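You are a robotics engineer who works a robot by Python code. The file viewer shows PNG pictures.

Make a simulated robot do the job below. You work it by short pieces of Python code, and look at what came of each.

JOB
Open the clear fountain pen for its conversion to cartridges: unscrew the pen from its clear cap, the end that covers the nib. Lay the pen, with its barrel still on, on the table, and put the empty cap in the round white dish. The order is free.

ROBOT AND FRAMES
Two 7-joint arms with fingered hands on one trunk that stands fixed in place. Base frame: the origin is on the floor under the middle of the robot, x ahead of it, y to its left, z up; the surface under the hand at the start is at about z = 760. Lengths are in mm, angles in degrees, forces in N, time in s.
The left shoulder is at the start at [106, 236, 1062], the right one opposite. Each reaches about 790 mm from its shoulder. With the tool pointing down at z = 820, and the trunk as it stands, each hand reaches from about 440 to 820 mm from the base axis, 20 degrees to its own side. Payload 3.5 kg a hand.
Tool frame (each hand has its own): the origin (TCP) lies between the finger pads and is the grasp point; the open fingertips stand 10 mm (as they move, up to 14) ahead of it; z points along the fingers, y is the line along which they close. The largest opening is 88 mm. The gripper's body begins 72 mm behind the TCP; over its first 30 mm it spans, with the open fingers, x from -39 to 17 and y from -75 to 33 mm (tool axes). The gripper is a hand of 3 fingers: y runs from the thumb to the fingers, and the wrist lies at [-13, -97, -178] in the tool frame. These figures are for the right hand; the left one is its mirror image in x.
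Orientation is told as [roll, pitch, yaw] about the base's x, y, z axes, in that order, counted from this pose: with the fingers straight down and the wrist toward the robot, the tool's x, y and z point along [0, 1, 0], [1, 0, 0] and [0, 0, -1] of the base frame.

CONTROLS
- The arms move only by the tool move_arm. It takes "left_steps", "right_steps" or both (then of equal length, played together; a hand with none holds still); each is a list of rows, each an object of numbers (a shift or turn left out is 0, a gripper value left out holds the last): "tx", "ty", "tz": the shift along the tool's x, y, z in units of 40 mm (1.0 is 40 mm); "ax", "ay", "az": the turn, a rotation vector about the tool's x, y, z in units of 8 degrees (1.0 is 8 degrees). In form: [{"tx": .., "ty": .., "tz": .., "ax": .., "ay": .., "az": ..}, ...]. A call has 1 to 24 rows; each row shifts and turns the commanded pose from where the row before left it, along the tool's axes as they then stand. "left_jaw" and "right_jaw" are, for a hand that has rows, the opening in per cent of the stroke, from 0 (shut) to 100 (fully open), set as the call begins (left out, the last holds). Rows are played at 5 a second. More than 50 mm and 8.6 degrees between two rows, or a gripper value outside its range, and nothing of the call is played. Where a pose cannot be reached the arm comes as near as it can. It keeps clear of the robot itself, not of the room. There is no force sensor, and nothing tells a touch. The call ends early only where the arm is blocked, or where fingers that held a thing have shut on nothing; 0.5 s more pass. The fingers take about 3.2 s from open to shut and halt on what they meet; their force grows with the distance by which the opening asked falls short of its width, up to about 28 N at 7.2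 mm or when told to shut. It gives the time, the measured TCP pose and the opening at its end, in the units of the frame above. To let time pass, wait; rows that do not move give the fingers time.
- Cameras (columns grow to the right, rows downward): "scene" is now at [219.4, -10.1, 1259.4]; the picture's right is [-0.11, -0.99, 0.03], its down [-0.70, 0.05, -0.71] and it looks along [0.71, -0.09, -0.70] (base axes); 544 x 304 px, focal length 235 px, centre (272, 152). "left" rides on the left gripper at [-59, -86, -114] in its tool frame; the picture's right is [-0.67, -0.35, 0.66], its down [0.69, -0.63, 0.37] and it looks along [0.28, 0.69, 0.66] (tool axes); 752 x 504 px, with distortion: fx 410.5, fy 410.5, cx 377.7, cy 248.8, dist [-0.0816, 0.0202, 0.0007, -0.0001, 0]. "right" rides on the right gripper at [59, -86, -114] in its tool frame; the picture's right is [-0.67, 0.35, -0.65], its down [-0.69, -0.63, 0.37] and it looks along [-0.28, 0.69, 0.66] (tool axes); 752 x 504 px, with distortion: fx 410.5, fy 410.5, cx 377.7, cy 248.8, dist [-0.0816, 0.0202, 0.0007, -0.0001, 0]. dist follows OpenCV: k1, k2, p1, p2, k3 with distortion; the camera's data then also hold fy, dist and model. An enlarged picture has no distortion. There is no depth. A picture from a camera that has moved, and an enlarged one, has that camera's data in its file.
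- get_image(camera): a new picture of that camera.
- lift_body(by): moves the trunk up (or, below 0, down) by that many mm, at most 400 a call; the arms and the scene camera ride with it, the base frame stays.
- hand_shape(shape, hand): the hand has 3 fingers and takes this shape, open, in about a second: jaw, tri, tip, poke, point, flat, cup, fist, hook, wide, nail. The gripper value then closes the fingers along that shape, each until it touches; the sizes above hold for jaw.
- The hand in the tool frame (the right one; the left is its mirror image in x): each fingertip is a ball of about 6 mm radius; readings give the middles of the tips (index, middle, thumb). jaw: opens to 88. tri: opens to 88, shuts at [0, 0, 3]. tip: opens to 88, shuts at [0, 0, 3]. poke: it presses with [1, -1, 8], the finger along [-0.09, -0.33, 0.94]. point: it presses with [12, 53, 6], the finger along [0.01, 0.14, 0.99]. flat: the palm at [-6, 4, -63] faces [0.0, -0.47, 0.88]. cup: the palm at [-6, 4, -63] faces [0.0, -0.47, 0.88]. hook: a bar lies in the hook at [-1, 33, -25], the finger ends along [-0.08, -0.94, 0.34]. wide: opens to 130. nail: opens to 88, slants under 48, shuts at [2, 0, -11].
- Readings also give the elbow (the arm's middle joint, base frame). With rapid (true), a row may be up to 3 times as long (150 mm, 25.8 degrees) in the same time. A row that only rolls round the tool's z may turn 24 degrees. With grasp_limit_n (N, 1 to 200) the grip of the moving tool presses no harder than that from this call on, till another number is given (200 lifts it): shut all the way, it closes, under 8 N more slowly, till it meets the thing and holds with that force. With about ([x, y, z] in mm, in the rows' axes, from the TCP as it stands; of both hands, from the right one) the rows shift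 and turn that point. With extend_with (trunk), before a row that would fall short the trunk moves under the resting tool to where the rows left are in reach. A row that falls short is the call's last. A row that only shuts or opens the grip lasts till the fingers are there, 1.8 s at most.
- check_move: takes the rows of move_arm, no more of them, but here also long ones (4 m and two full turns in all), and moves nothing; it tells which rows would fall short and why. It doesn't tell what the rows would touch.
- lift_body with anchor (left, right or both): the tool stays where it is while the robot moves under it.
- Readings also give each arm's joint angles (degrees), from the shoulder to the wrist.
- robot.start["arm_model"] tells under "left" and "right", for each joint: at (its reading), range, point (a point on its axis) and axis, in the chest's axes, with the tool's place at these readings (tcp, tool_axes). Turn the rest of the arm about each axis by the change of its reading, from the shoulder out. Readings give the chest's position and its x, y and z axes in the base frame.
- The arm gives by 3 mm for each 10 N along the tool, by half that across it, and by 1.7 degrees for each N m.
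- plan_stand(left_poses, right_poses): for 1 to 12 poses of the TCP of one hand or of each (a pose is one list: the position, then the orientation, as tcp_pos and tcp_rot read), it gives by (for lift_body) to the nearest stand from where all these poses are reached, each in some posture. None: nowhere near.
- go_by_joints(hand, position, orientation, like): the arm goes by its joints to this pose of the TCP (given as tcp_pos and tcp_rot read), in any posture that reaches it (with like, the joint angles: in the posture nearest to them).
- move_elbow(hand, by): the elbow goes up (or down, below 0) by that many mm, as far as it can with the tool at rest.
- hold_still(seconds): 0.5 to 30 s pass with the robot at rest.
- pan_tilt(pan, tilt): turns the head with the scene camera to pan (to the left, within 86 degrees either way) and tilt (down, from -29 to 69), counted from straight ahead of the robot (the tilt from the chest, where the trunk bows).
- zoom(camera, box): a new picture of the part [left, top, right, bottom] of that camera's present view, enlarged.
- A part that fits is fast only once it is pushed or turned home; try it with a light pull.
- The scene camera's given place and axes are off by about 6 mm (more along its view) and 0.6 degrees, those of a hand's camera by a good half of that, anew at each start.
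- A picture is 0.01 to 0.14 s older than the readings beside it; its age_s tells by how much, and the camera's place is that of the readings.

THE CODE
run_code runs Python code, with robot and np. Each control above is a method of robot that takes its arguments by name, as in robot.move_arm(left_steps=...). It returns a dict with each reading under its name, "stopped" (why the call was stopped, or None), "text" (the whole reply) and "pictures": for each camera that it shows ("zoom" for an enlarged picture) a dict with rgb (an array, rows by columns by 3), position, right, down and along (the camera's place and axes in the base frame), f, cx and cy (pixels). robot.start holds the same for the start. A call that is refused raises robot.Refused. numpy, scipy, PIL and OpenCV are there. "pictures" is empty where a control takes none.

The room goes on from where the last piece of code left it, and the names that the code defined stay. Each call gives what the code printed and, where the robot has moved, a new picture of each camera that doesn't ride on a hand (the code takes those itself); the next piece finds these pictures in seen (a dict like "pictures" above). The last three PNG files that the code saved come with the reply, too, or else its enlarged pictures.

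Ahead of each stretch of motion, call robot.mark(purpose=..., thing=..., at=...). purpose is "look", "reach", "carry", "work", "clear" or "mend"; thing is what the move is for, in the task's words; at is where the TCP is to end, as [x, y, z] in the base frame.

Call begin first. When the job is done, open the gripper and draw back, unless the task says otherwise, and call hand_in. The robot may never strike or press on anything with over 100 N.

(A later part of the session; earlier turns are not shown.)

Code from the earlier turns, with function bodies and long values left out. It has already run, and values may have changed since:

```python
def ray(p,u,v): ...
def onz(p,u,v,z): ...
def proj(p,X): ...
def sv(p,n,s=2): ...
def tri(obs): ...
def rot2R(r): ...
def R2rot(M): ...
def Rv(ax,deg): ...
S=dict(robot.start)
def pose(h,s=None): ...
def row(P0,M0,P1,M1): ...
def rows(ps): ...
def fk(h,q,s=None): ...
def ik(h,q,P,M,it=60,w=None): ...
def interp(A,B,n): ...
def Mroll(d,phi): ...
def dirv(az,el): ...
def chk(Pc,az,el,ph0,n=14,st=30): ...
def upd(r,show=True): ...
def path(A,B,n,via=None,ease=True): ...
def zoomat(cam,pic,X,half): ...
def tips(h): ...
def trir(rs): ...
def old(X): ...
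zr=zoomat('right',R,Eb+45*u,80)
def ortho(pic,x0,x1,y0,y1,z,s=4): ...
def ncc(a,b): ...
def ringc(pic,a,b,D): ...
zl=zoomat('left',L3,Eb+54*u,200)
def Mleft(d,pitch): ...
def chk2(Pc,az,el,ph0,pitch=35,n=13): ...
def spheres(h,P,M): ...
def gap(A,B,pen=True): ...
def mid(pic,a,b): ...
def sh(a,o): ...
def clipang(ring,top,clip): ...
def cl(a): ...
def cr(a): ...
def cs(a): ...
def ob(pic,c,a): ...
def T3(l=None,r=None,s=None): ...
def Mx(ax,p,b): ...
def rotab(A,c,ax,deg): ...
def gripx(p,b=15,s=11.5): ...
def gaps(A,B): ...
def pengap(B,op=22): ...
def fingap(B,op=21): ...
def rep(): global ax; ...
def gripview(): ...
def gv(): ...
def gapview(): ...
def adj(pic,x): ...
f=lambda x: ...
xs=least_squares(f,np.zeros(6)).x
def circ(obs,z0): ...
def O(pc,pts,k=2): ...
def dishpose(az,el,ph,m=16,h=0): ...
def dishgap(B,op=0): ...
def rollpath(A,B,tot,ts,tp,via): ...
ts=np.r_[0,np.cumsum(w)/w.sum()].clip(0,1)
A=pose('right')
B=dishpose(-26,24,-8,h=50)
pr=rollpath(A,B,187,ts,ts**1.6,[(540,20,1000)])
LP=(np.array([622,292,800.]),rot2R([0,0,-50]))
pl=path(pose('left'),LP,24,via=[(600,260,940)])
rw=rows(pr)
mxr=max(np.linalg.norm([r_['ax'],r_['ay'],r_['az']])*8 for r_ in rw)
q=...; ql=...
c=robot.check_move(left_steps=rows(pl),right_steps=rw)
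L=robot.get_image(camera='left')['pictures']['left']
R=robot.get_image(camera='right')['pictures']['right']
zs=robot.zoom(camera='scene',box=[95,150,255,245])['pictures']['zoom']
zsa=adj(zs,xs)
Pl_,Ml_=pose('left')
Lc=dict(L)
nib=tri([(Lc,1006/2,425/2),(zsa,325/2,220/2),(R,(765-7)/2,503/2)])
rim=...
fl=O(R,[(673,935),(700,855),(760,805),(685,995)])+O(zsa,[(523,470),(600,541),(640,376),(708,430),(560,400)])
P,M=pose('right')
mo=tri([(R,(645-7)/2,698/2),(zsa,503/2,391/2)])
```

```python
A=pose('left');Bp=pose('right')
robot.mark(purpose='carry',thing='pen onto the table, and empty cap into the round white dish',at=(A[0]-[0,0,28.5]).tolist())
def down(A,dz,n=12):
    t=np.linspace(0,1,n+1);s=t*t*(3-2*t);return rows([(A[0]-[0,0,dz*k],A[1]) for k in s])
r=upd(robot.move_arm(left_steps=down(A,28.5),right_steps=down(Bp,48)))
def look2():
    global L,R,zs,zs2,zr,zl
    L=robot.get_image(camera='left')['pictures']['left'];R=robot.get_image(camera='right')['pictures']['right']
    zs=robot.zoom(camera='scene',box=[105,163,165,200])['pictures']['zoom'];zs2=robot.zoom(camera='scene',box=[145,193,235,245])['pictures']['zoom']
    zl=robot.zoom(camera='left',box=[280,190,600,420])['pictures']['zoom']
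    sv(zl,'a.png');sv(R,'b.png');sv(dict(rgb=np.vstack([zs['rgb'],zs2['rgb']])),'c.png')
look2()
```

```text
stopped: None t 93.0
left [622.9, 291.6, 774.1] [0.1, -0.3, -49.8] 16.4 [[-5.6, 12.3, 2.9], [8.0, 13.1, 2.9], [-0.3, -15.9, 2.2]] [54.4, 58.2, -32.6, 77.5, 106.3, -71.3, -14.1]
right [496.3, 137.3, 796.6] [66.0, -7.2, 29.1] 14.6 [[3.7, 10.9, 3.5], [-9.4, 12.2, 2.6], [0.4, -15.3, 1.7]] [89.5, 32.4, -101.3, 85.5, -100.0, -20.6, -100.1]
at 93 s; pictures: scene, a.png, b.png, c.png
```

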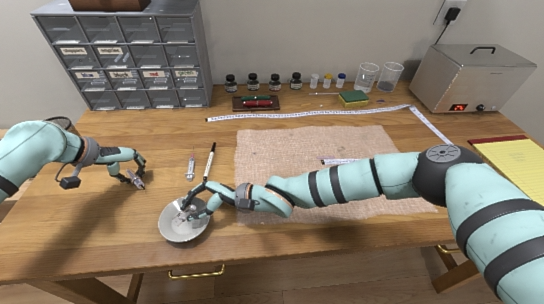

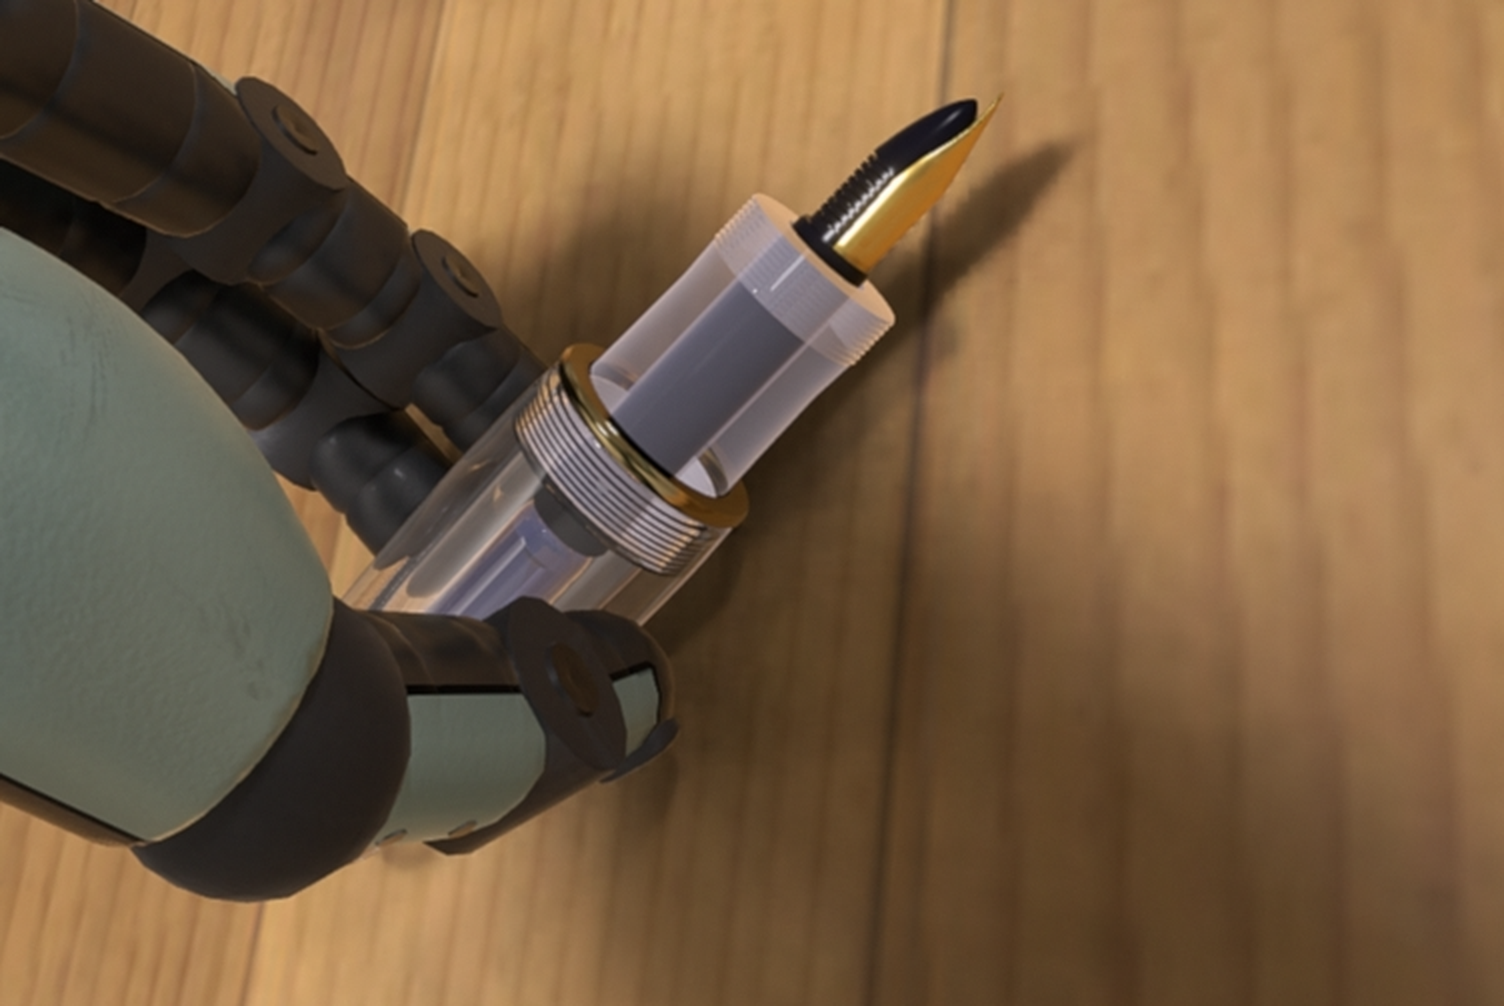

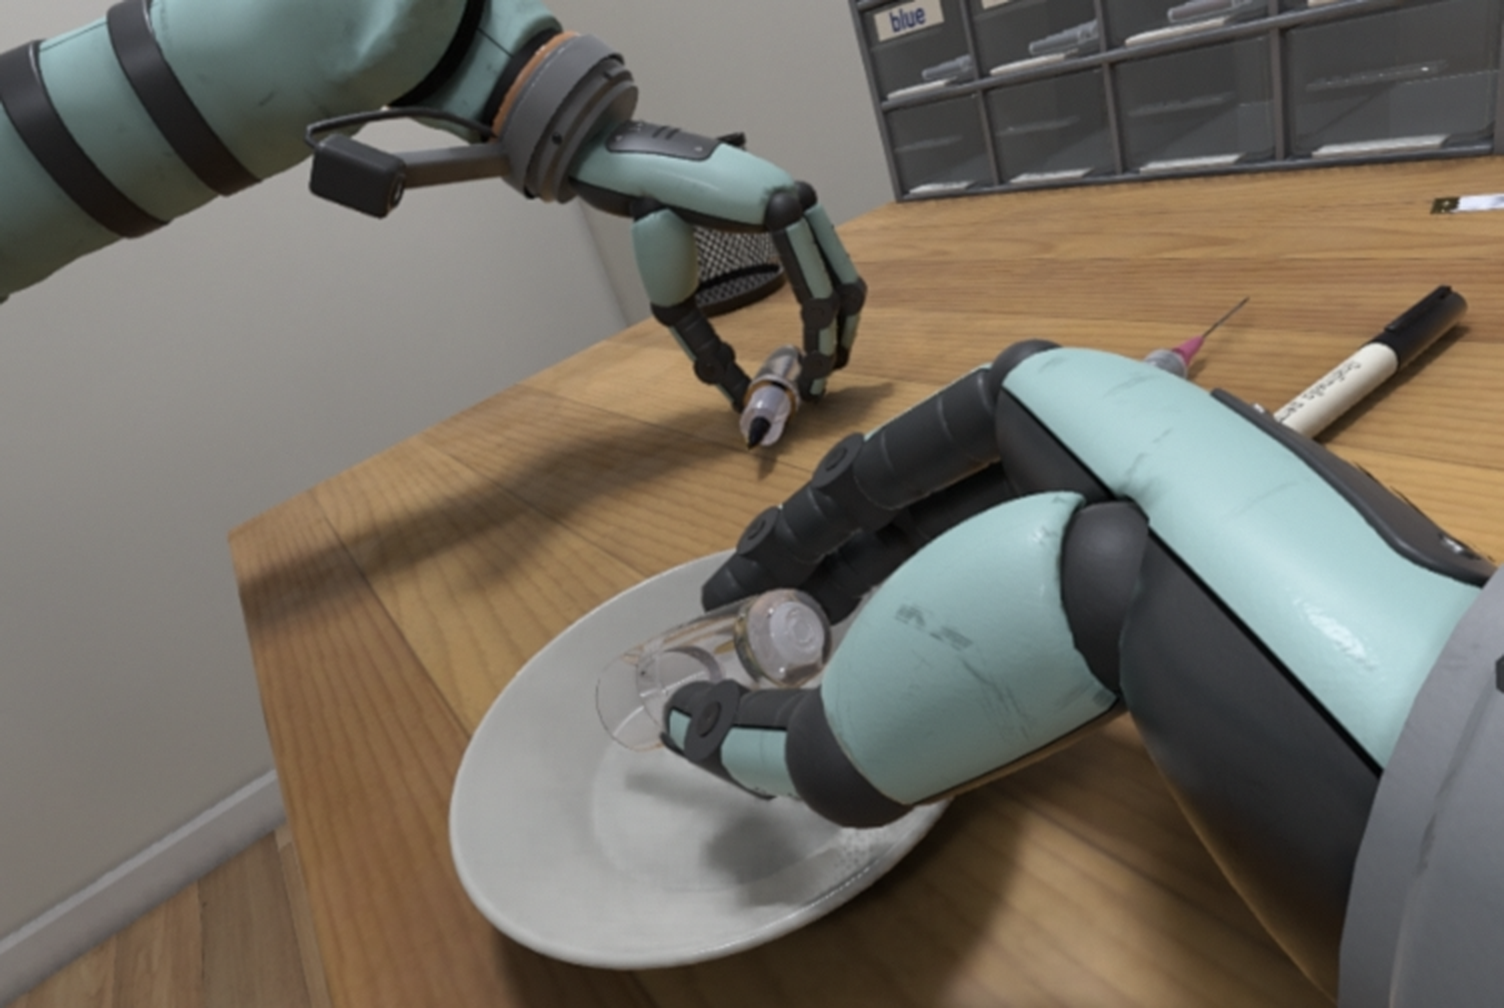

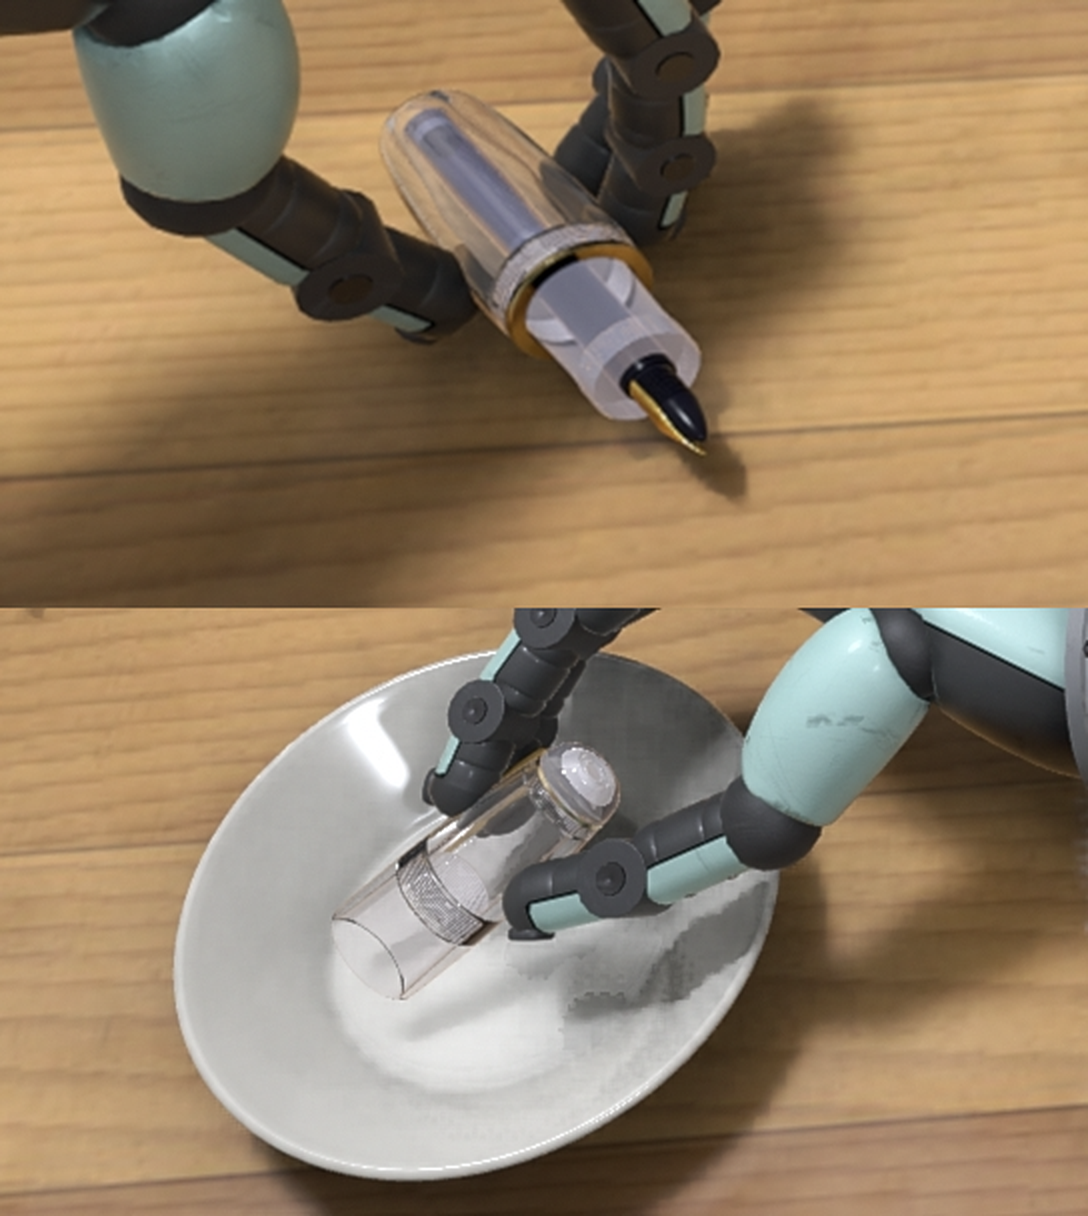

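```python
zsa=adj(zs,xs);zs2a=adj(zs2,xs);Pl_,Ml_=pose('left');Lc=dict(zl);Lc['position']=zl['position']+Ml_@np.array([2.2,-.9,-.3])
n_=tri([(Lc,1002/2,95/2),(zsa,706/2,456/2),(R,(748-7)/2,452/2)]);s_=tri([(Lc,1088/2,133/2),(zsa,745/2,503/2),(R,(758-7)/2,481/2)]);print(n_,s_,n_[0]-s_[0])
f_=tri([(Lc,974/2,102/2),(zsa,703/2,438/2),(R,(750-7)/2,446/2)]);s_=tri([(Lc,1072/2,143/2),(zsa,742/2,497/2),(R,(760-7)/2,478/2)]);print(f_,s_,f_[0]-s_[0])
print('ring',trir([mid(Lc,(570,346),(746,515)),mid(zsa,(650,262),(520,345)),(*ray(R,(775-7)/2,400/2),1)]))
print('barrel end',tri([(zsa,425/2,122/2),(R,(789-7)/2,361/2)]))
mo=tri([(R,(645-7)/2,699/2),(zs2a,367/2,(958-608)/2)]);print('mouth',mo)
rim=O(R,[(450,825),(480,725),(560,635),(690,562),(490,915),(640,968),(800,922),(920,842)])+O(zs2a,[(x,y-608) for x,y in[(174,975),(420,1180),(779,880),(650,1090),(260,765),(240,1120),(460,653)]])
fl=O(R,[(592,805),(605,755),(620,870),(700,890)])+O(zs2a,[(x,y-608) for x,y in[(328,970),(460,1090),(370,1062),(400,835)]])
print(circ(rim,783));print(circ(fl,766))
```

```text
(array([577.73, 255.77, 773.06]), [2.7, 1.1, 2.4]) (array([576.49, 253.86, 761.86]), [2.0, 1.2, 2.2]) [ 1.25  1.91 11.19]
(array([579.73, 256.48, 774.31]), [2.4, 1.1, 2.5]) (array([577.81, 254.58, 761.97]), [2.0, 1.2, 2.0]) [ 1.92  1.9  12.33]
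ring (array([608.41, 281.27, 773.54]), [1.5, 1.6, 0.7])
barrel end (array([643.21, 315.02, 773.32]), [1.9, 1.9])
mouth (array([483.32, 166.42, 777.21]), [0.5, 0.5])
(array([492.31, 145.61, 782.62,  54.88]), array([-0.1, -0.1, -0.1,  0.3, -0.3,  0.4, -0.5,  0. , -0.7,  0.8, -0.3,
        0.3,  0.6, -0.2, -0.1]))
(array([492.02, 145.3 , 767.36,  31.83]), array([-0.2, -0. ,  0.4, -0.2, -0.2,  0. ,  0.1,  0.1]))
at 93 s; pictures: none, as the robot has not moved
```

```python
A=pose('left');Bp=pose('right')
print(dishgap((Bp[0]-[0,0,3.5],Bp[1]),9))
r=upd(robot.move_arm(left_steps=down(A,2.0,3),right_steps=down(Bp,3.5,3),grasp_limit_n=4))
robot.mark(purpose='clear',thing='pen on the table and cap in the round white dish',at=(pose('left')[0]+[0,0,120]).tolist())
r=upd(robot.move_arm(left_steps=[{}]*3,right_steps=[{}]*3,left_jaw=32,right_jaw=35))
look2()
```

```text
(np.float64(5.7), 5, 18)
stopped: None t 94.1
left [621.0, 292.4, 772.7] [0.2, -0.4, -49.8] 15.7 [[-5.6, 12.3, 2.9], [10.0, 11.8, 3.5], [1.4, -16.8, 3.1]] [54.3, 58.2, -32.7, 77.5, 106.2, -71.2, -14.1]
right [496.6, 137.8, 791.2] [66.0, -7.2, 29.1] 15.8 [[5.4, 11.8, 3.5], [-9.4, 12.2, 2.6], [-2.0, -15.2, 1.5]] [89.2, 31.9, -101.7, 84.6, -100.5, -21.3, -99.5]
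stopped: None t 95.6
left [621.8, 290.9, 772.6] [0.1, -0.3, -49.8] 27.2 [[-4.4, 20.0, 3.7], [9.6, 20.0, 3.9], [-0.3, -20.9, 2.8]] [54.2, 58.1, -32.7, 77.6, 106.1, -71.1, -14.1]
right [497.0, 137.9, 791.1] [66.0, -7.2, 29.1] 30.5 [[4.8, 20.7, 3.0], [-10.6, 21.3, 3.3], [0.3, -21.5, 1.7]] [89.2, 31.9, -101.6, 84.8, -100.4, -21.2, -99.6]
at 97 s; pictures: scene, a.png, b.png, c.png
```

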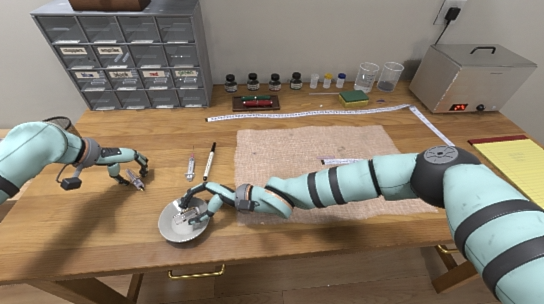

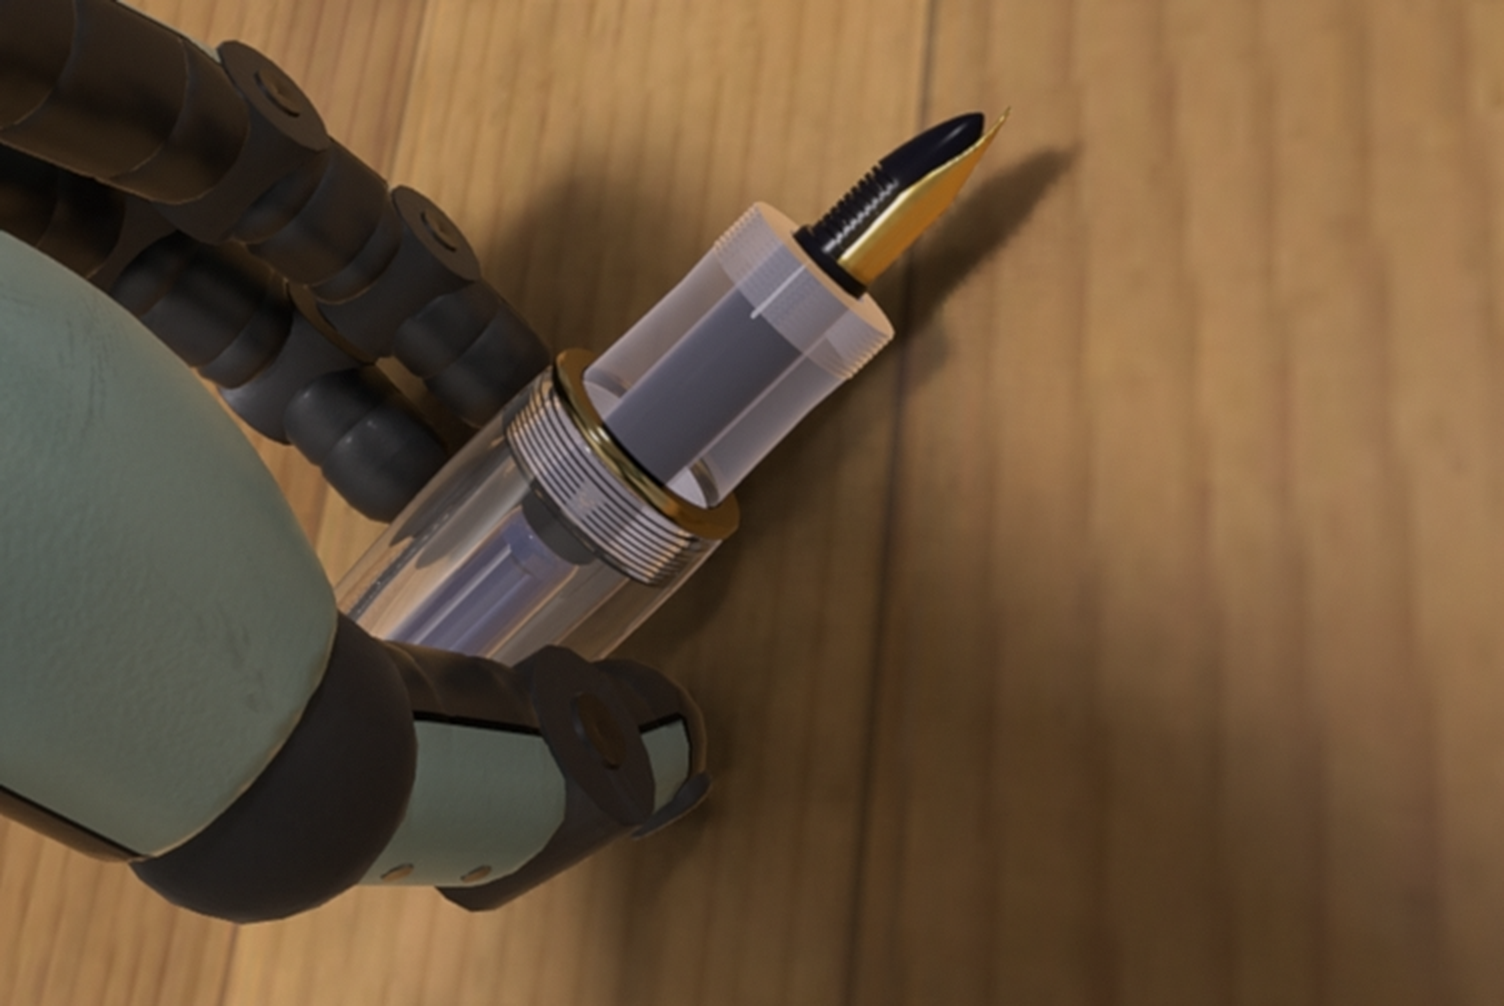

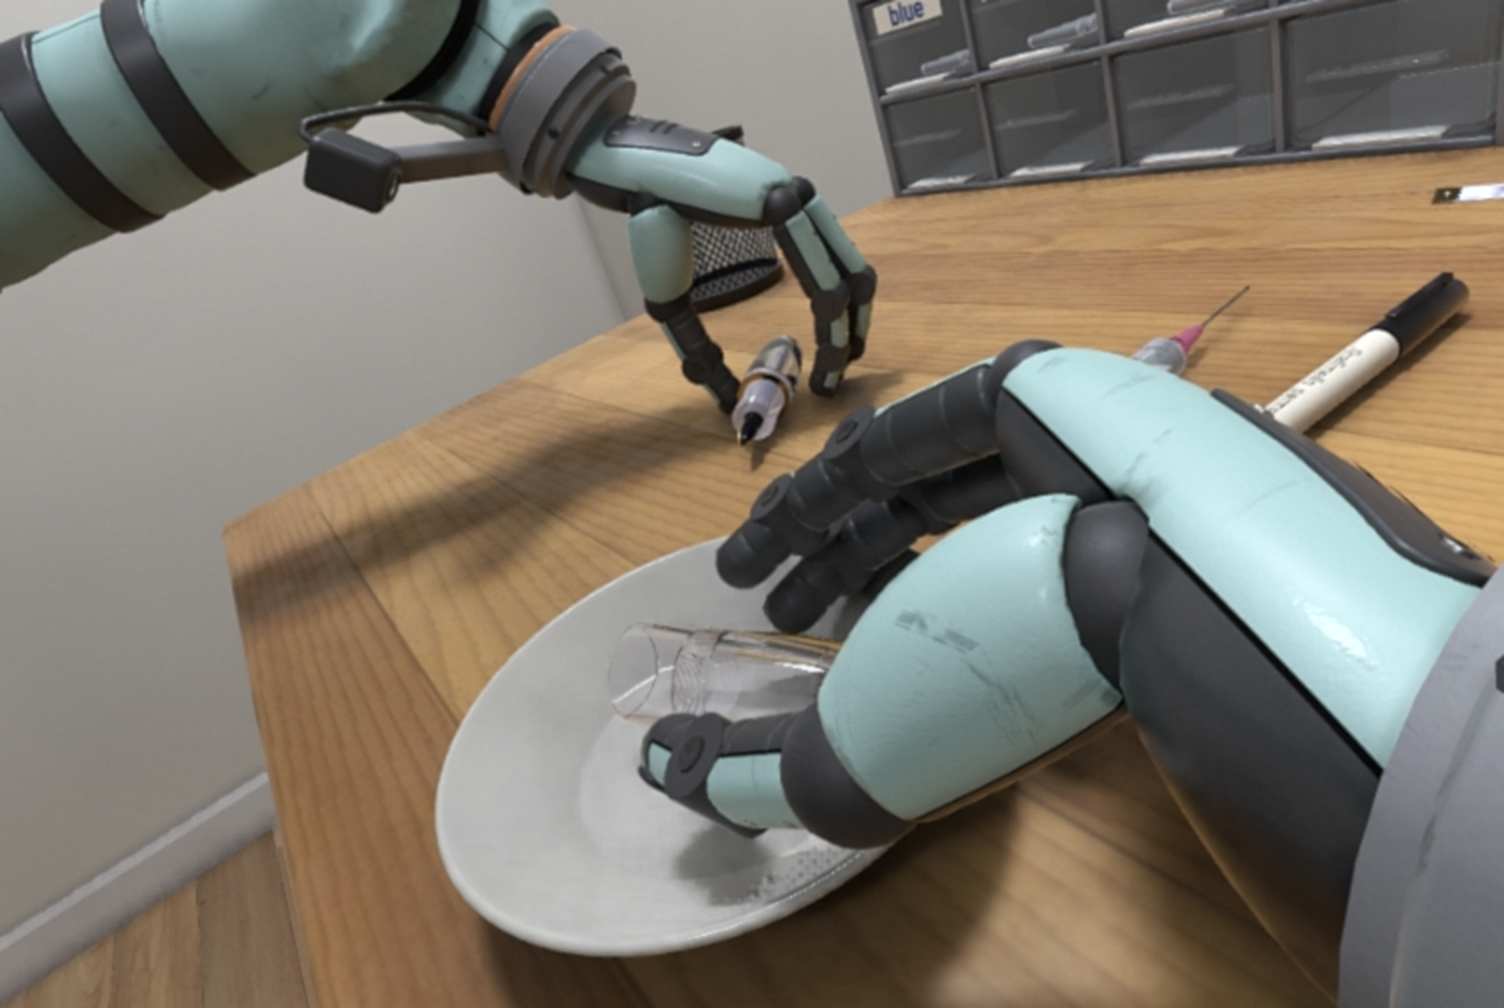

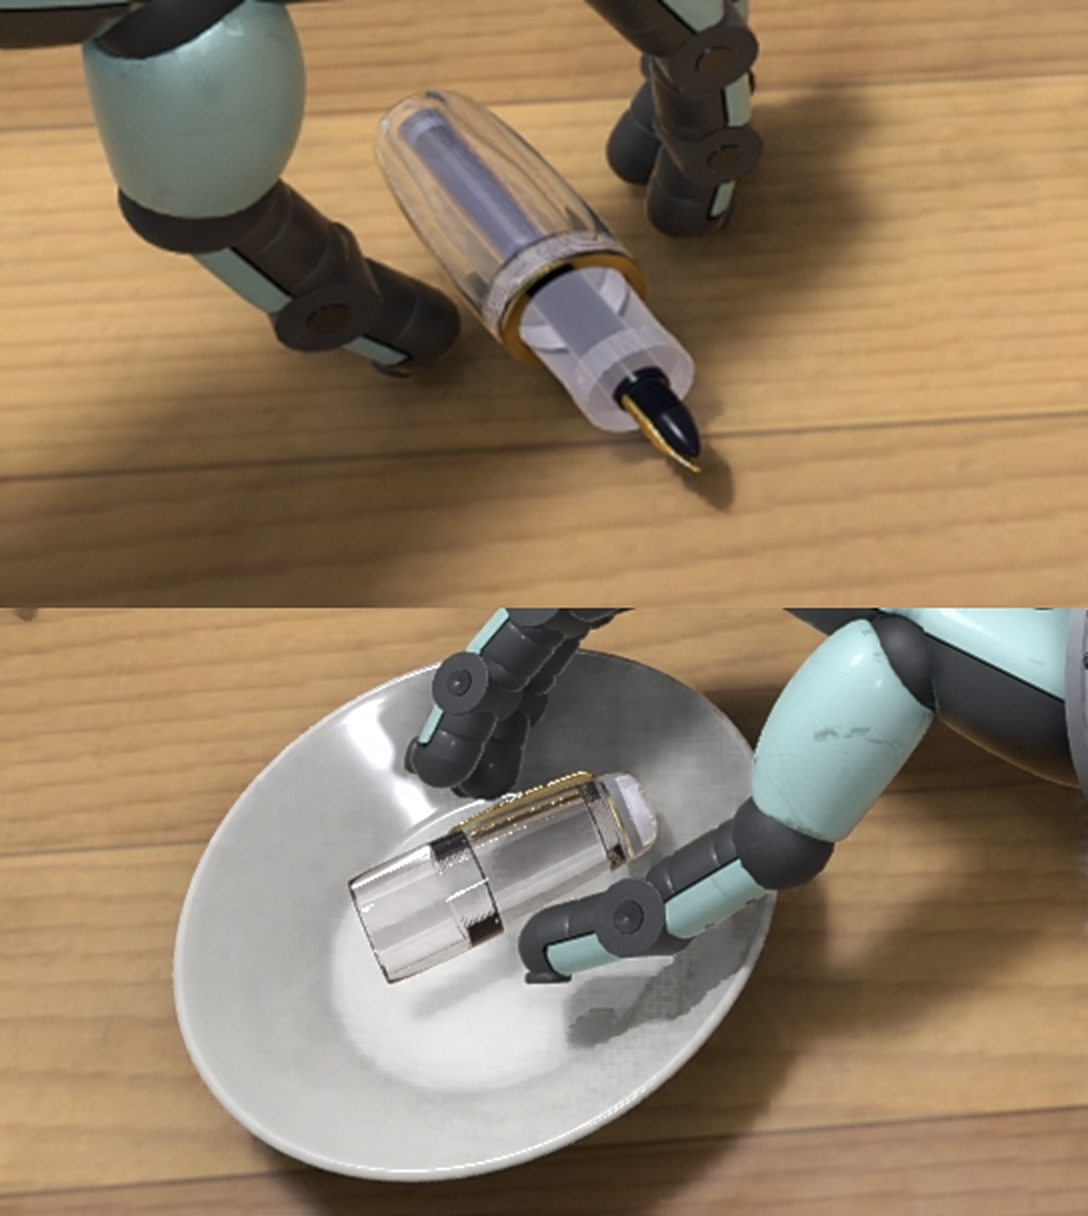

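```python
def sp(A,via,B,n=18):
    out=[]
    for t in np.linspace(0,1,n+1):
        s=t*t*(3-2*t);out.append(((1-s)**2*A[0]+2*s*(1-s)*(A[0]+via)+s*s*(A[0]+B),A[1]))
    return out
pl=sp(pose('left'),np.array([0,0,110]),np.array([-60,10,170]));pr=sp(pose('right'),np.array([0,0,120]),np.array([10,-170,170]))
c=robot.check_move(left_steps=rows(pl),right_steps=rows(pr));print(c['text'])
if 'every row' in c['text']:
    robot.mark(purpose='clear',thing='pen on the table and cap in the round white dish',at=pl[-1][0].tolist())
    r=upd(robot.move_arm(left_steps=rows(pl),right_steps=rows(pr),left_jaw=100,right_jaw=100))
    za=robot.zoom(camera='scene',box=[95,135,275,245])['pictures']['zoom']
    robot.hold_still(seconds=2)
    zb=robot.zoom(camera='scene',box=[95,135,275,245])['pictures']['zoom']
    sv(dict(rgb=np.vstack([za['rgb'],zb['rgb']])),'a.png')
    z1=robot.zoom(camera='scene',box=[105,163,165,200])['pictures']['zoom'];z2=robot.zoom(camera='scene',box=[145,193,235,245])['pictures']['zoom']
    sv(dict(rgb=np.vstack([z1['rgb'],z2['rgb']])),'b.png')
    sv(robot.get_image(camera='scene')['pictures']['scene'],'c.png',3)
```

```text
every row is in reach
left fingertips at the last pose, as now bent (base frame): [[570.0, 283.0, 938.0], [582.0, 292.0, 937.0], [548.0, 317.0, 938.0]]
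right fingertips at the last pose, as now bent (base frame): [[522.0, -18.0, 967.0], [526.0, -23.0, 954.0], [486.0, -41.0, 957.0]]
stopped: None t 100.5
left [561.8, 300.9, 942.0] [0.1, -0.3, -49.8] 80.2 [[-5.4, 47.2, 2.8], [10.3, 49.0, 3.1], [-0.1, -50.8, 1.0]] [60.7, 78.4, -28.0, 97.3, 123.7, -83.5, 4.8]
right [505.7, -33.0, 961.5] [66.0, -7.2, 29.0] 83.0 [[4.9, 49.1, 2.1], [-9.8, 49.8, 4.1], [-1.0, -50.2, 1.2]] [117.8, 67.0, -119.8, 108.5, -118.5, -33.5, -62.0]
at 106 s; pictures: scene, a.png, b.png, c.png
```

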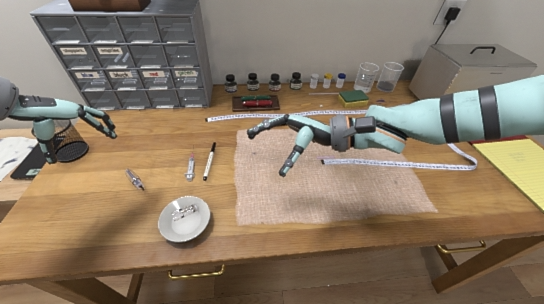

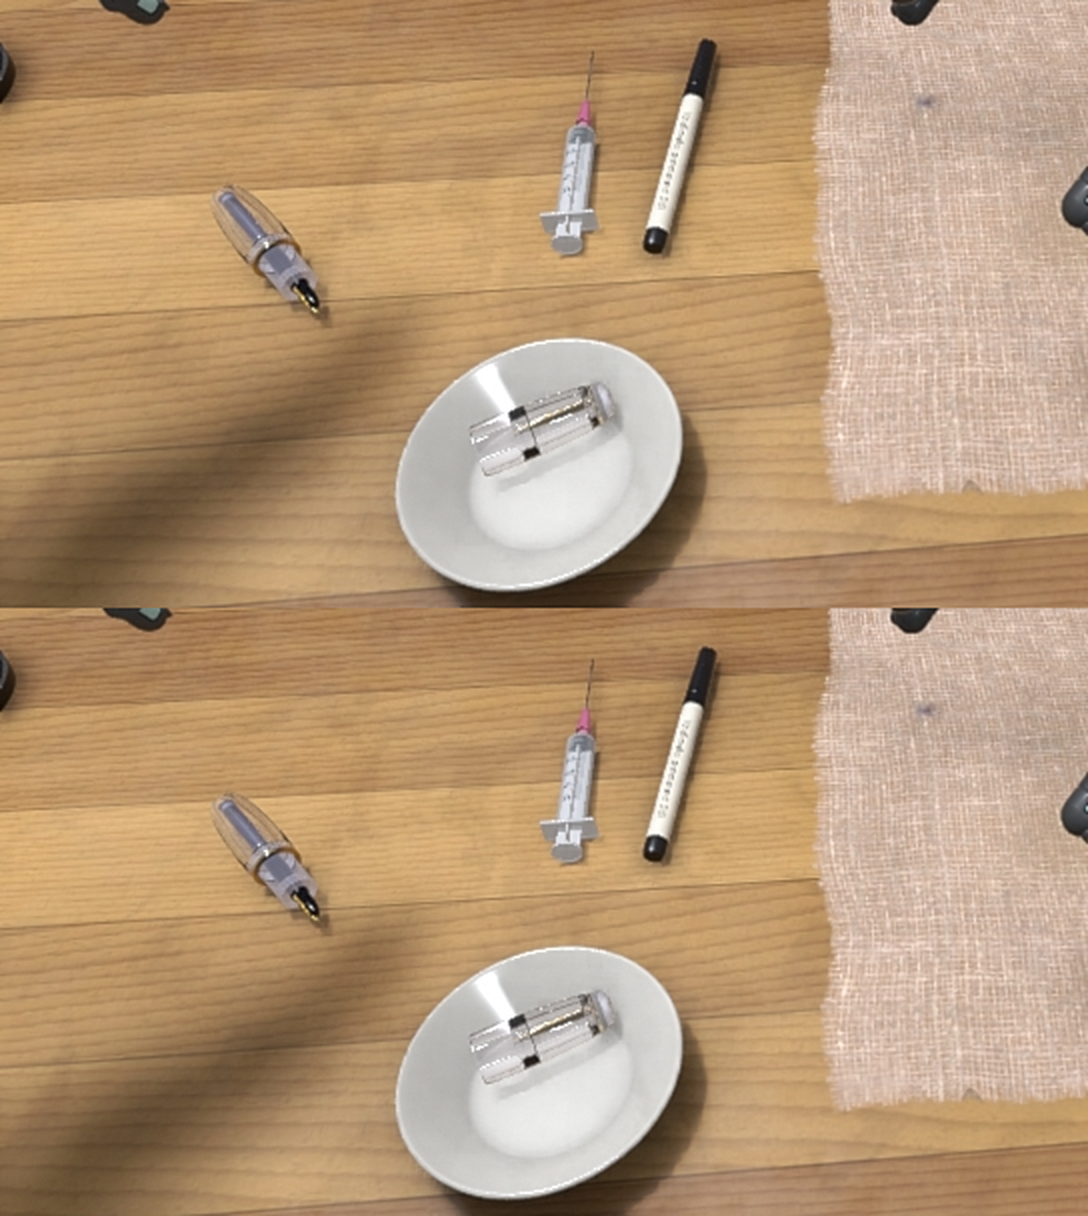

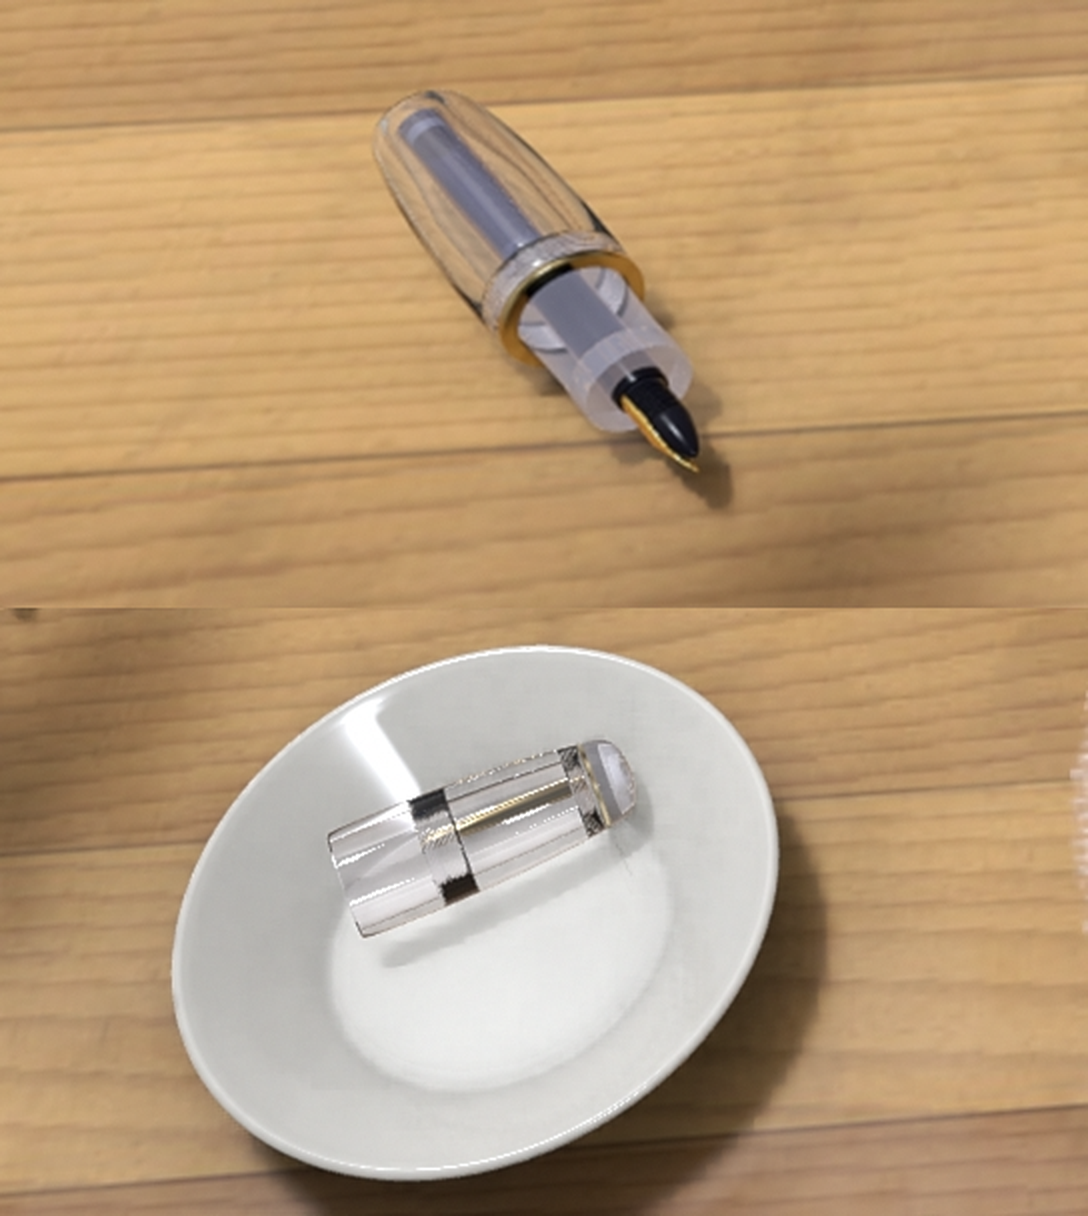

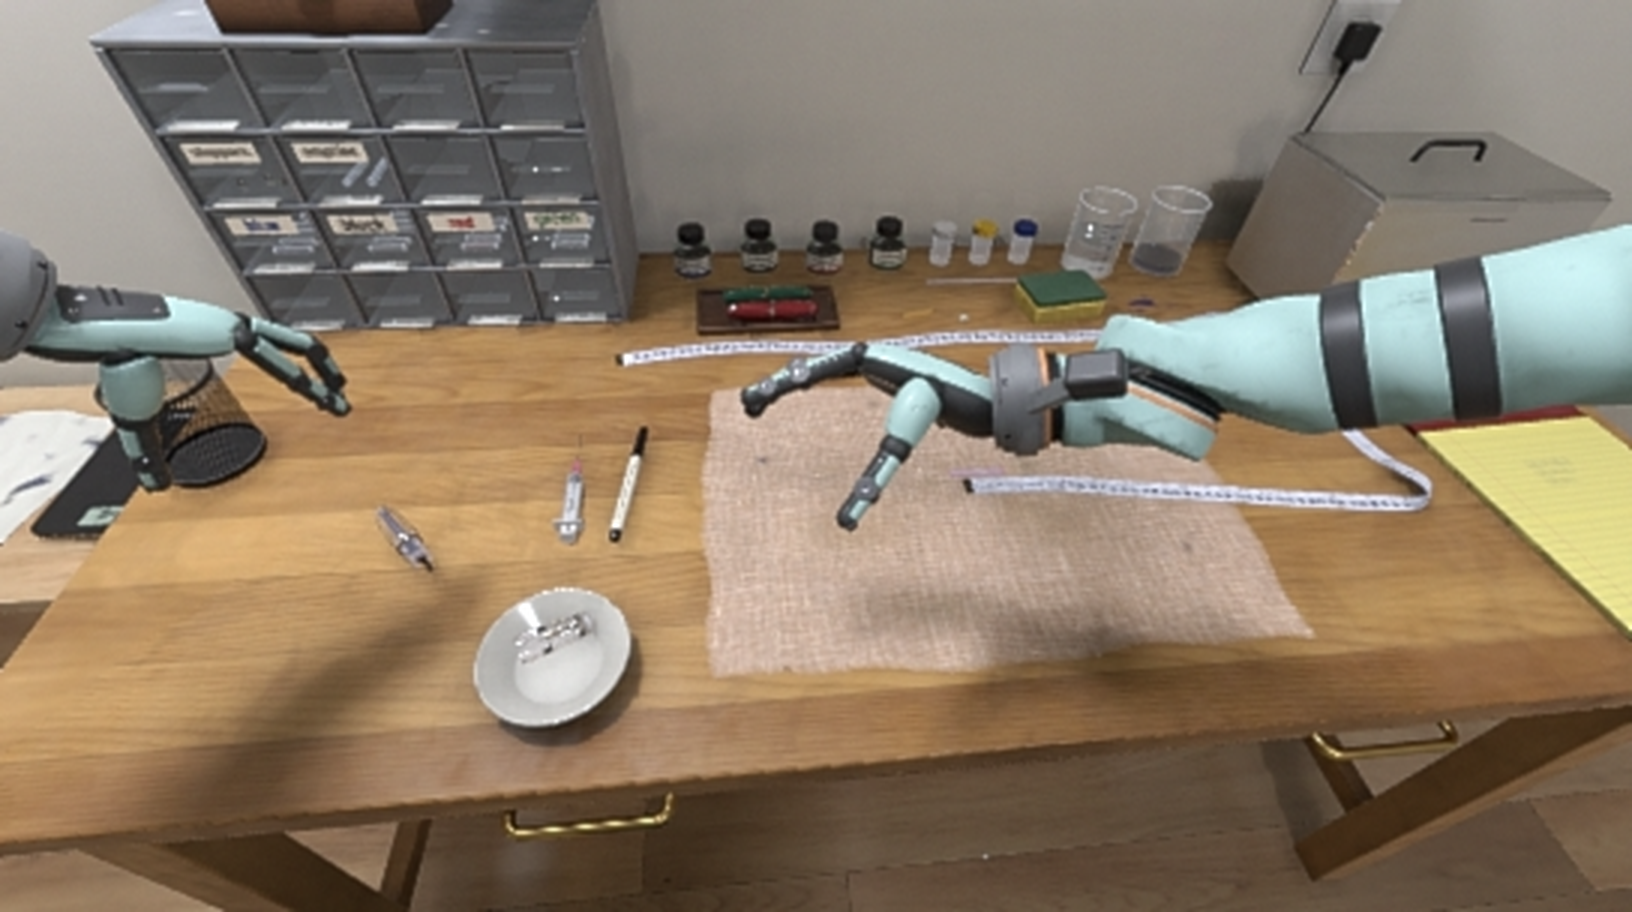

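Request:
hand_in()

```text
Handed in.
```

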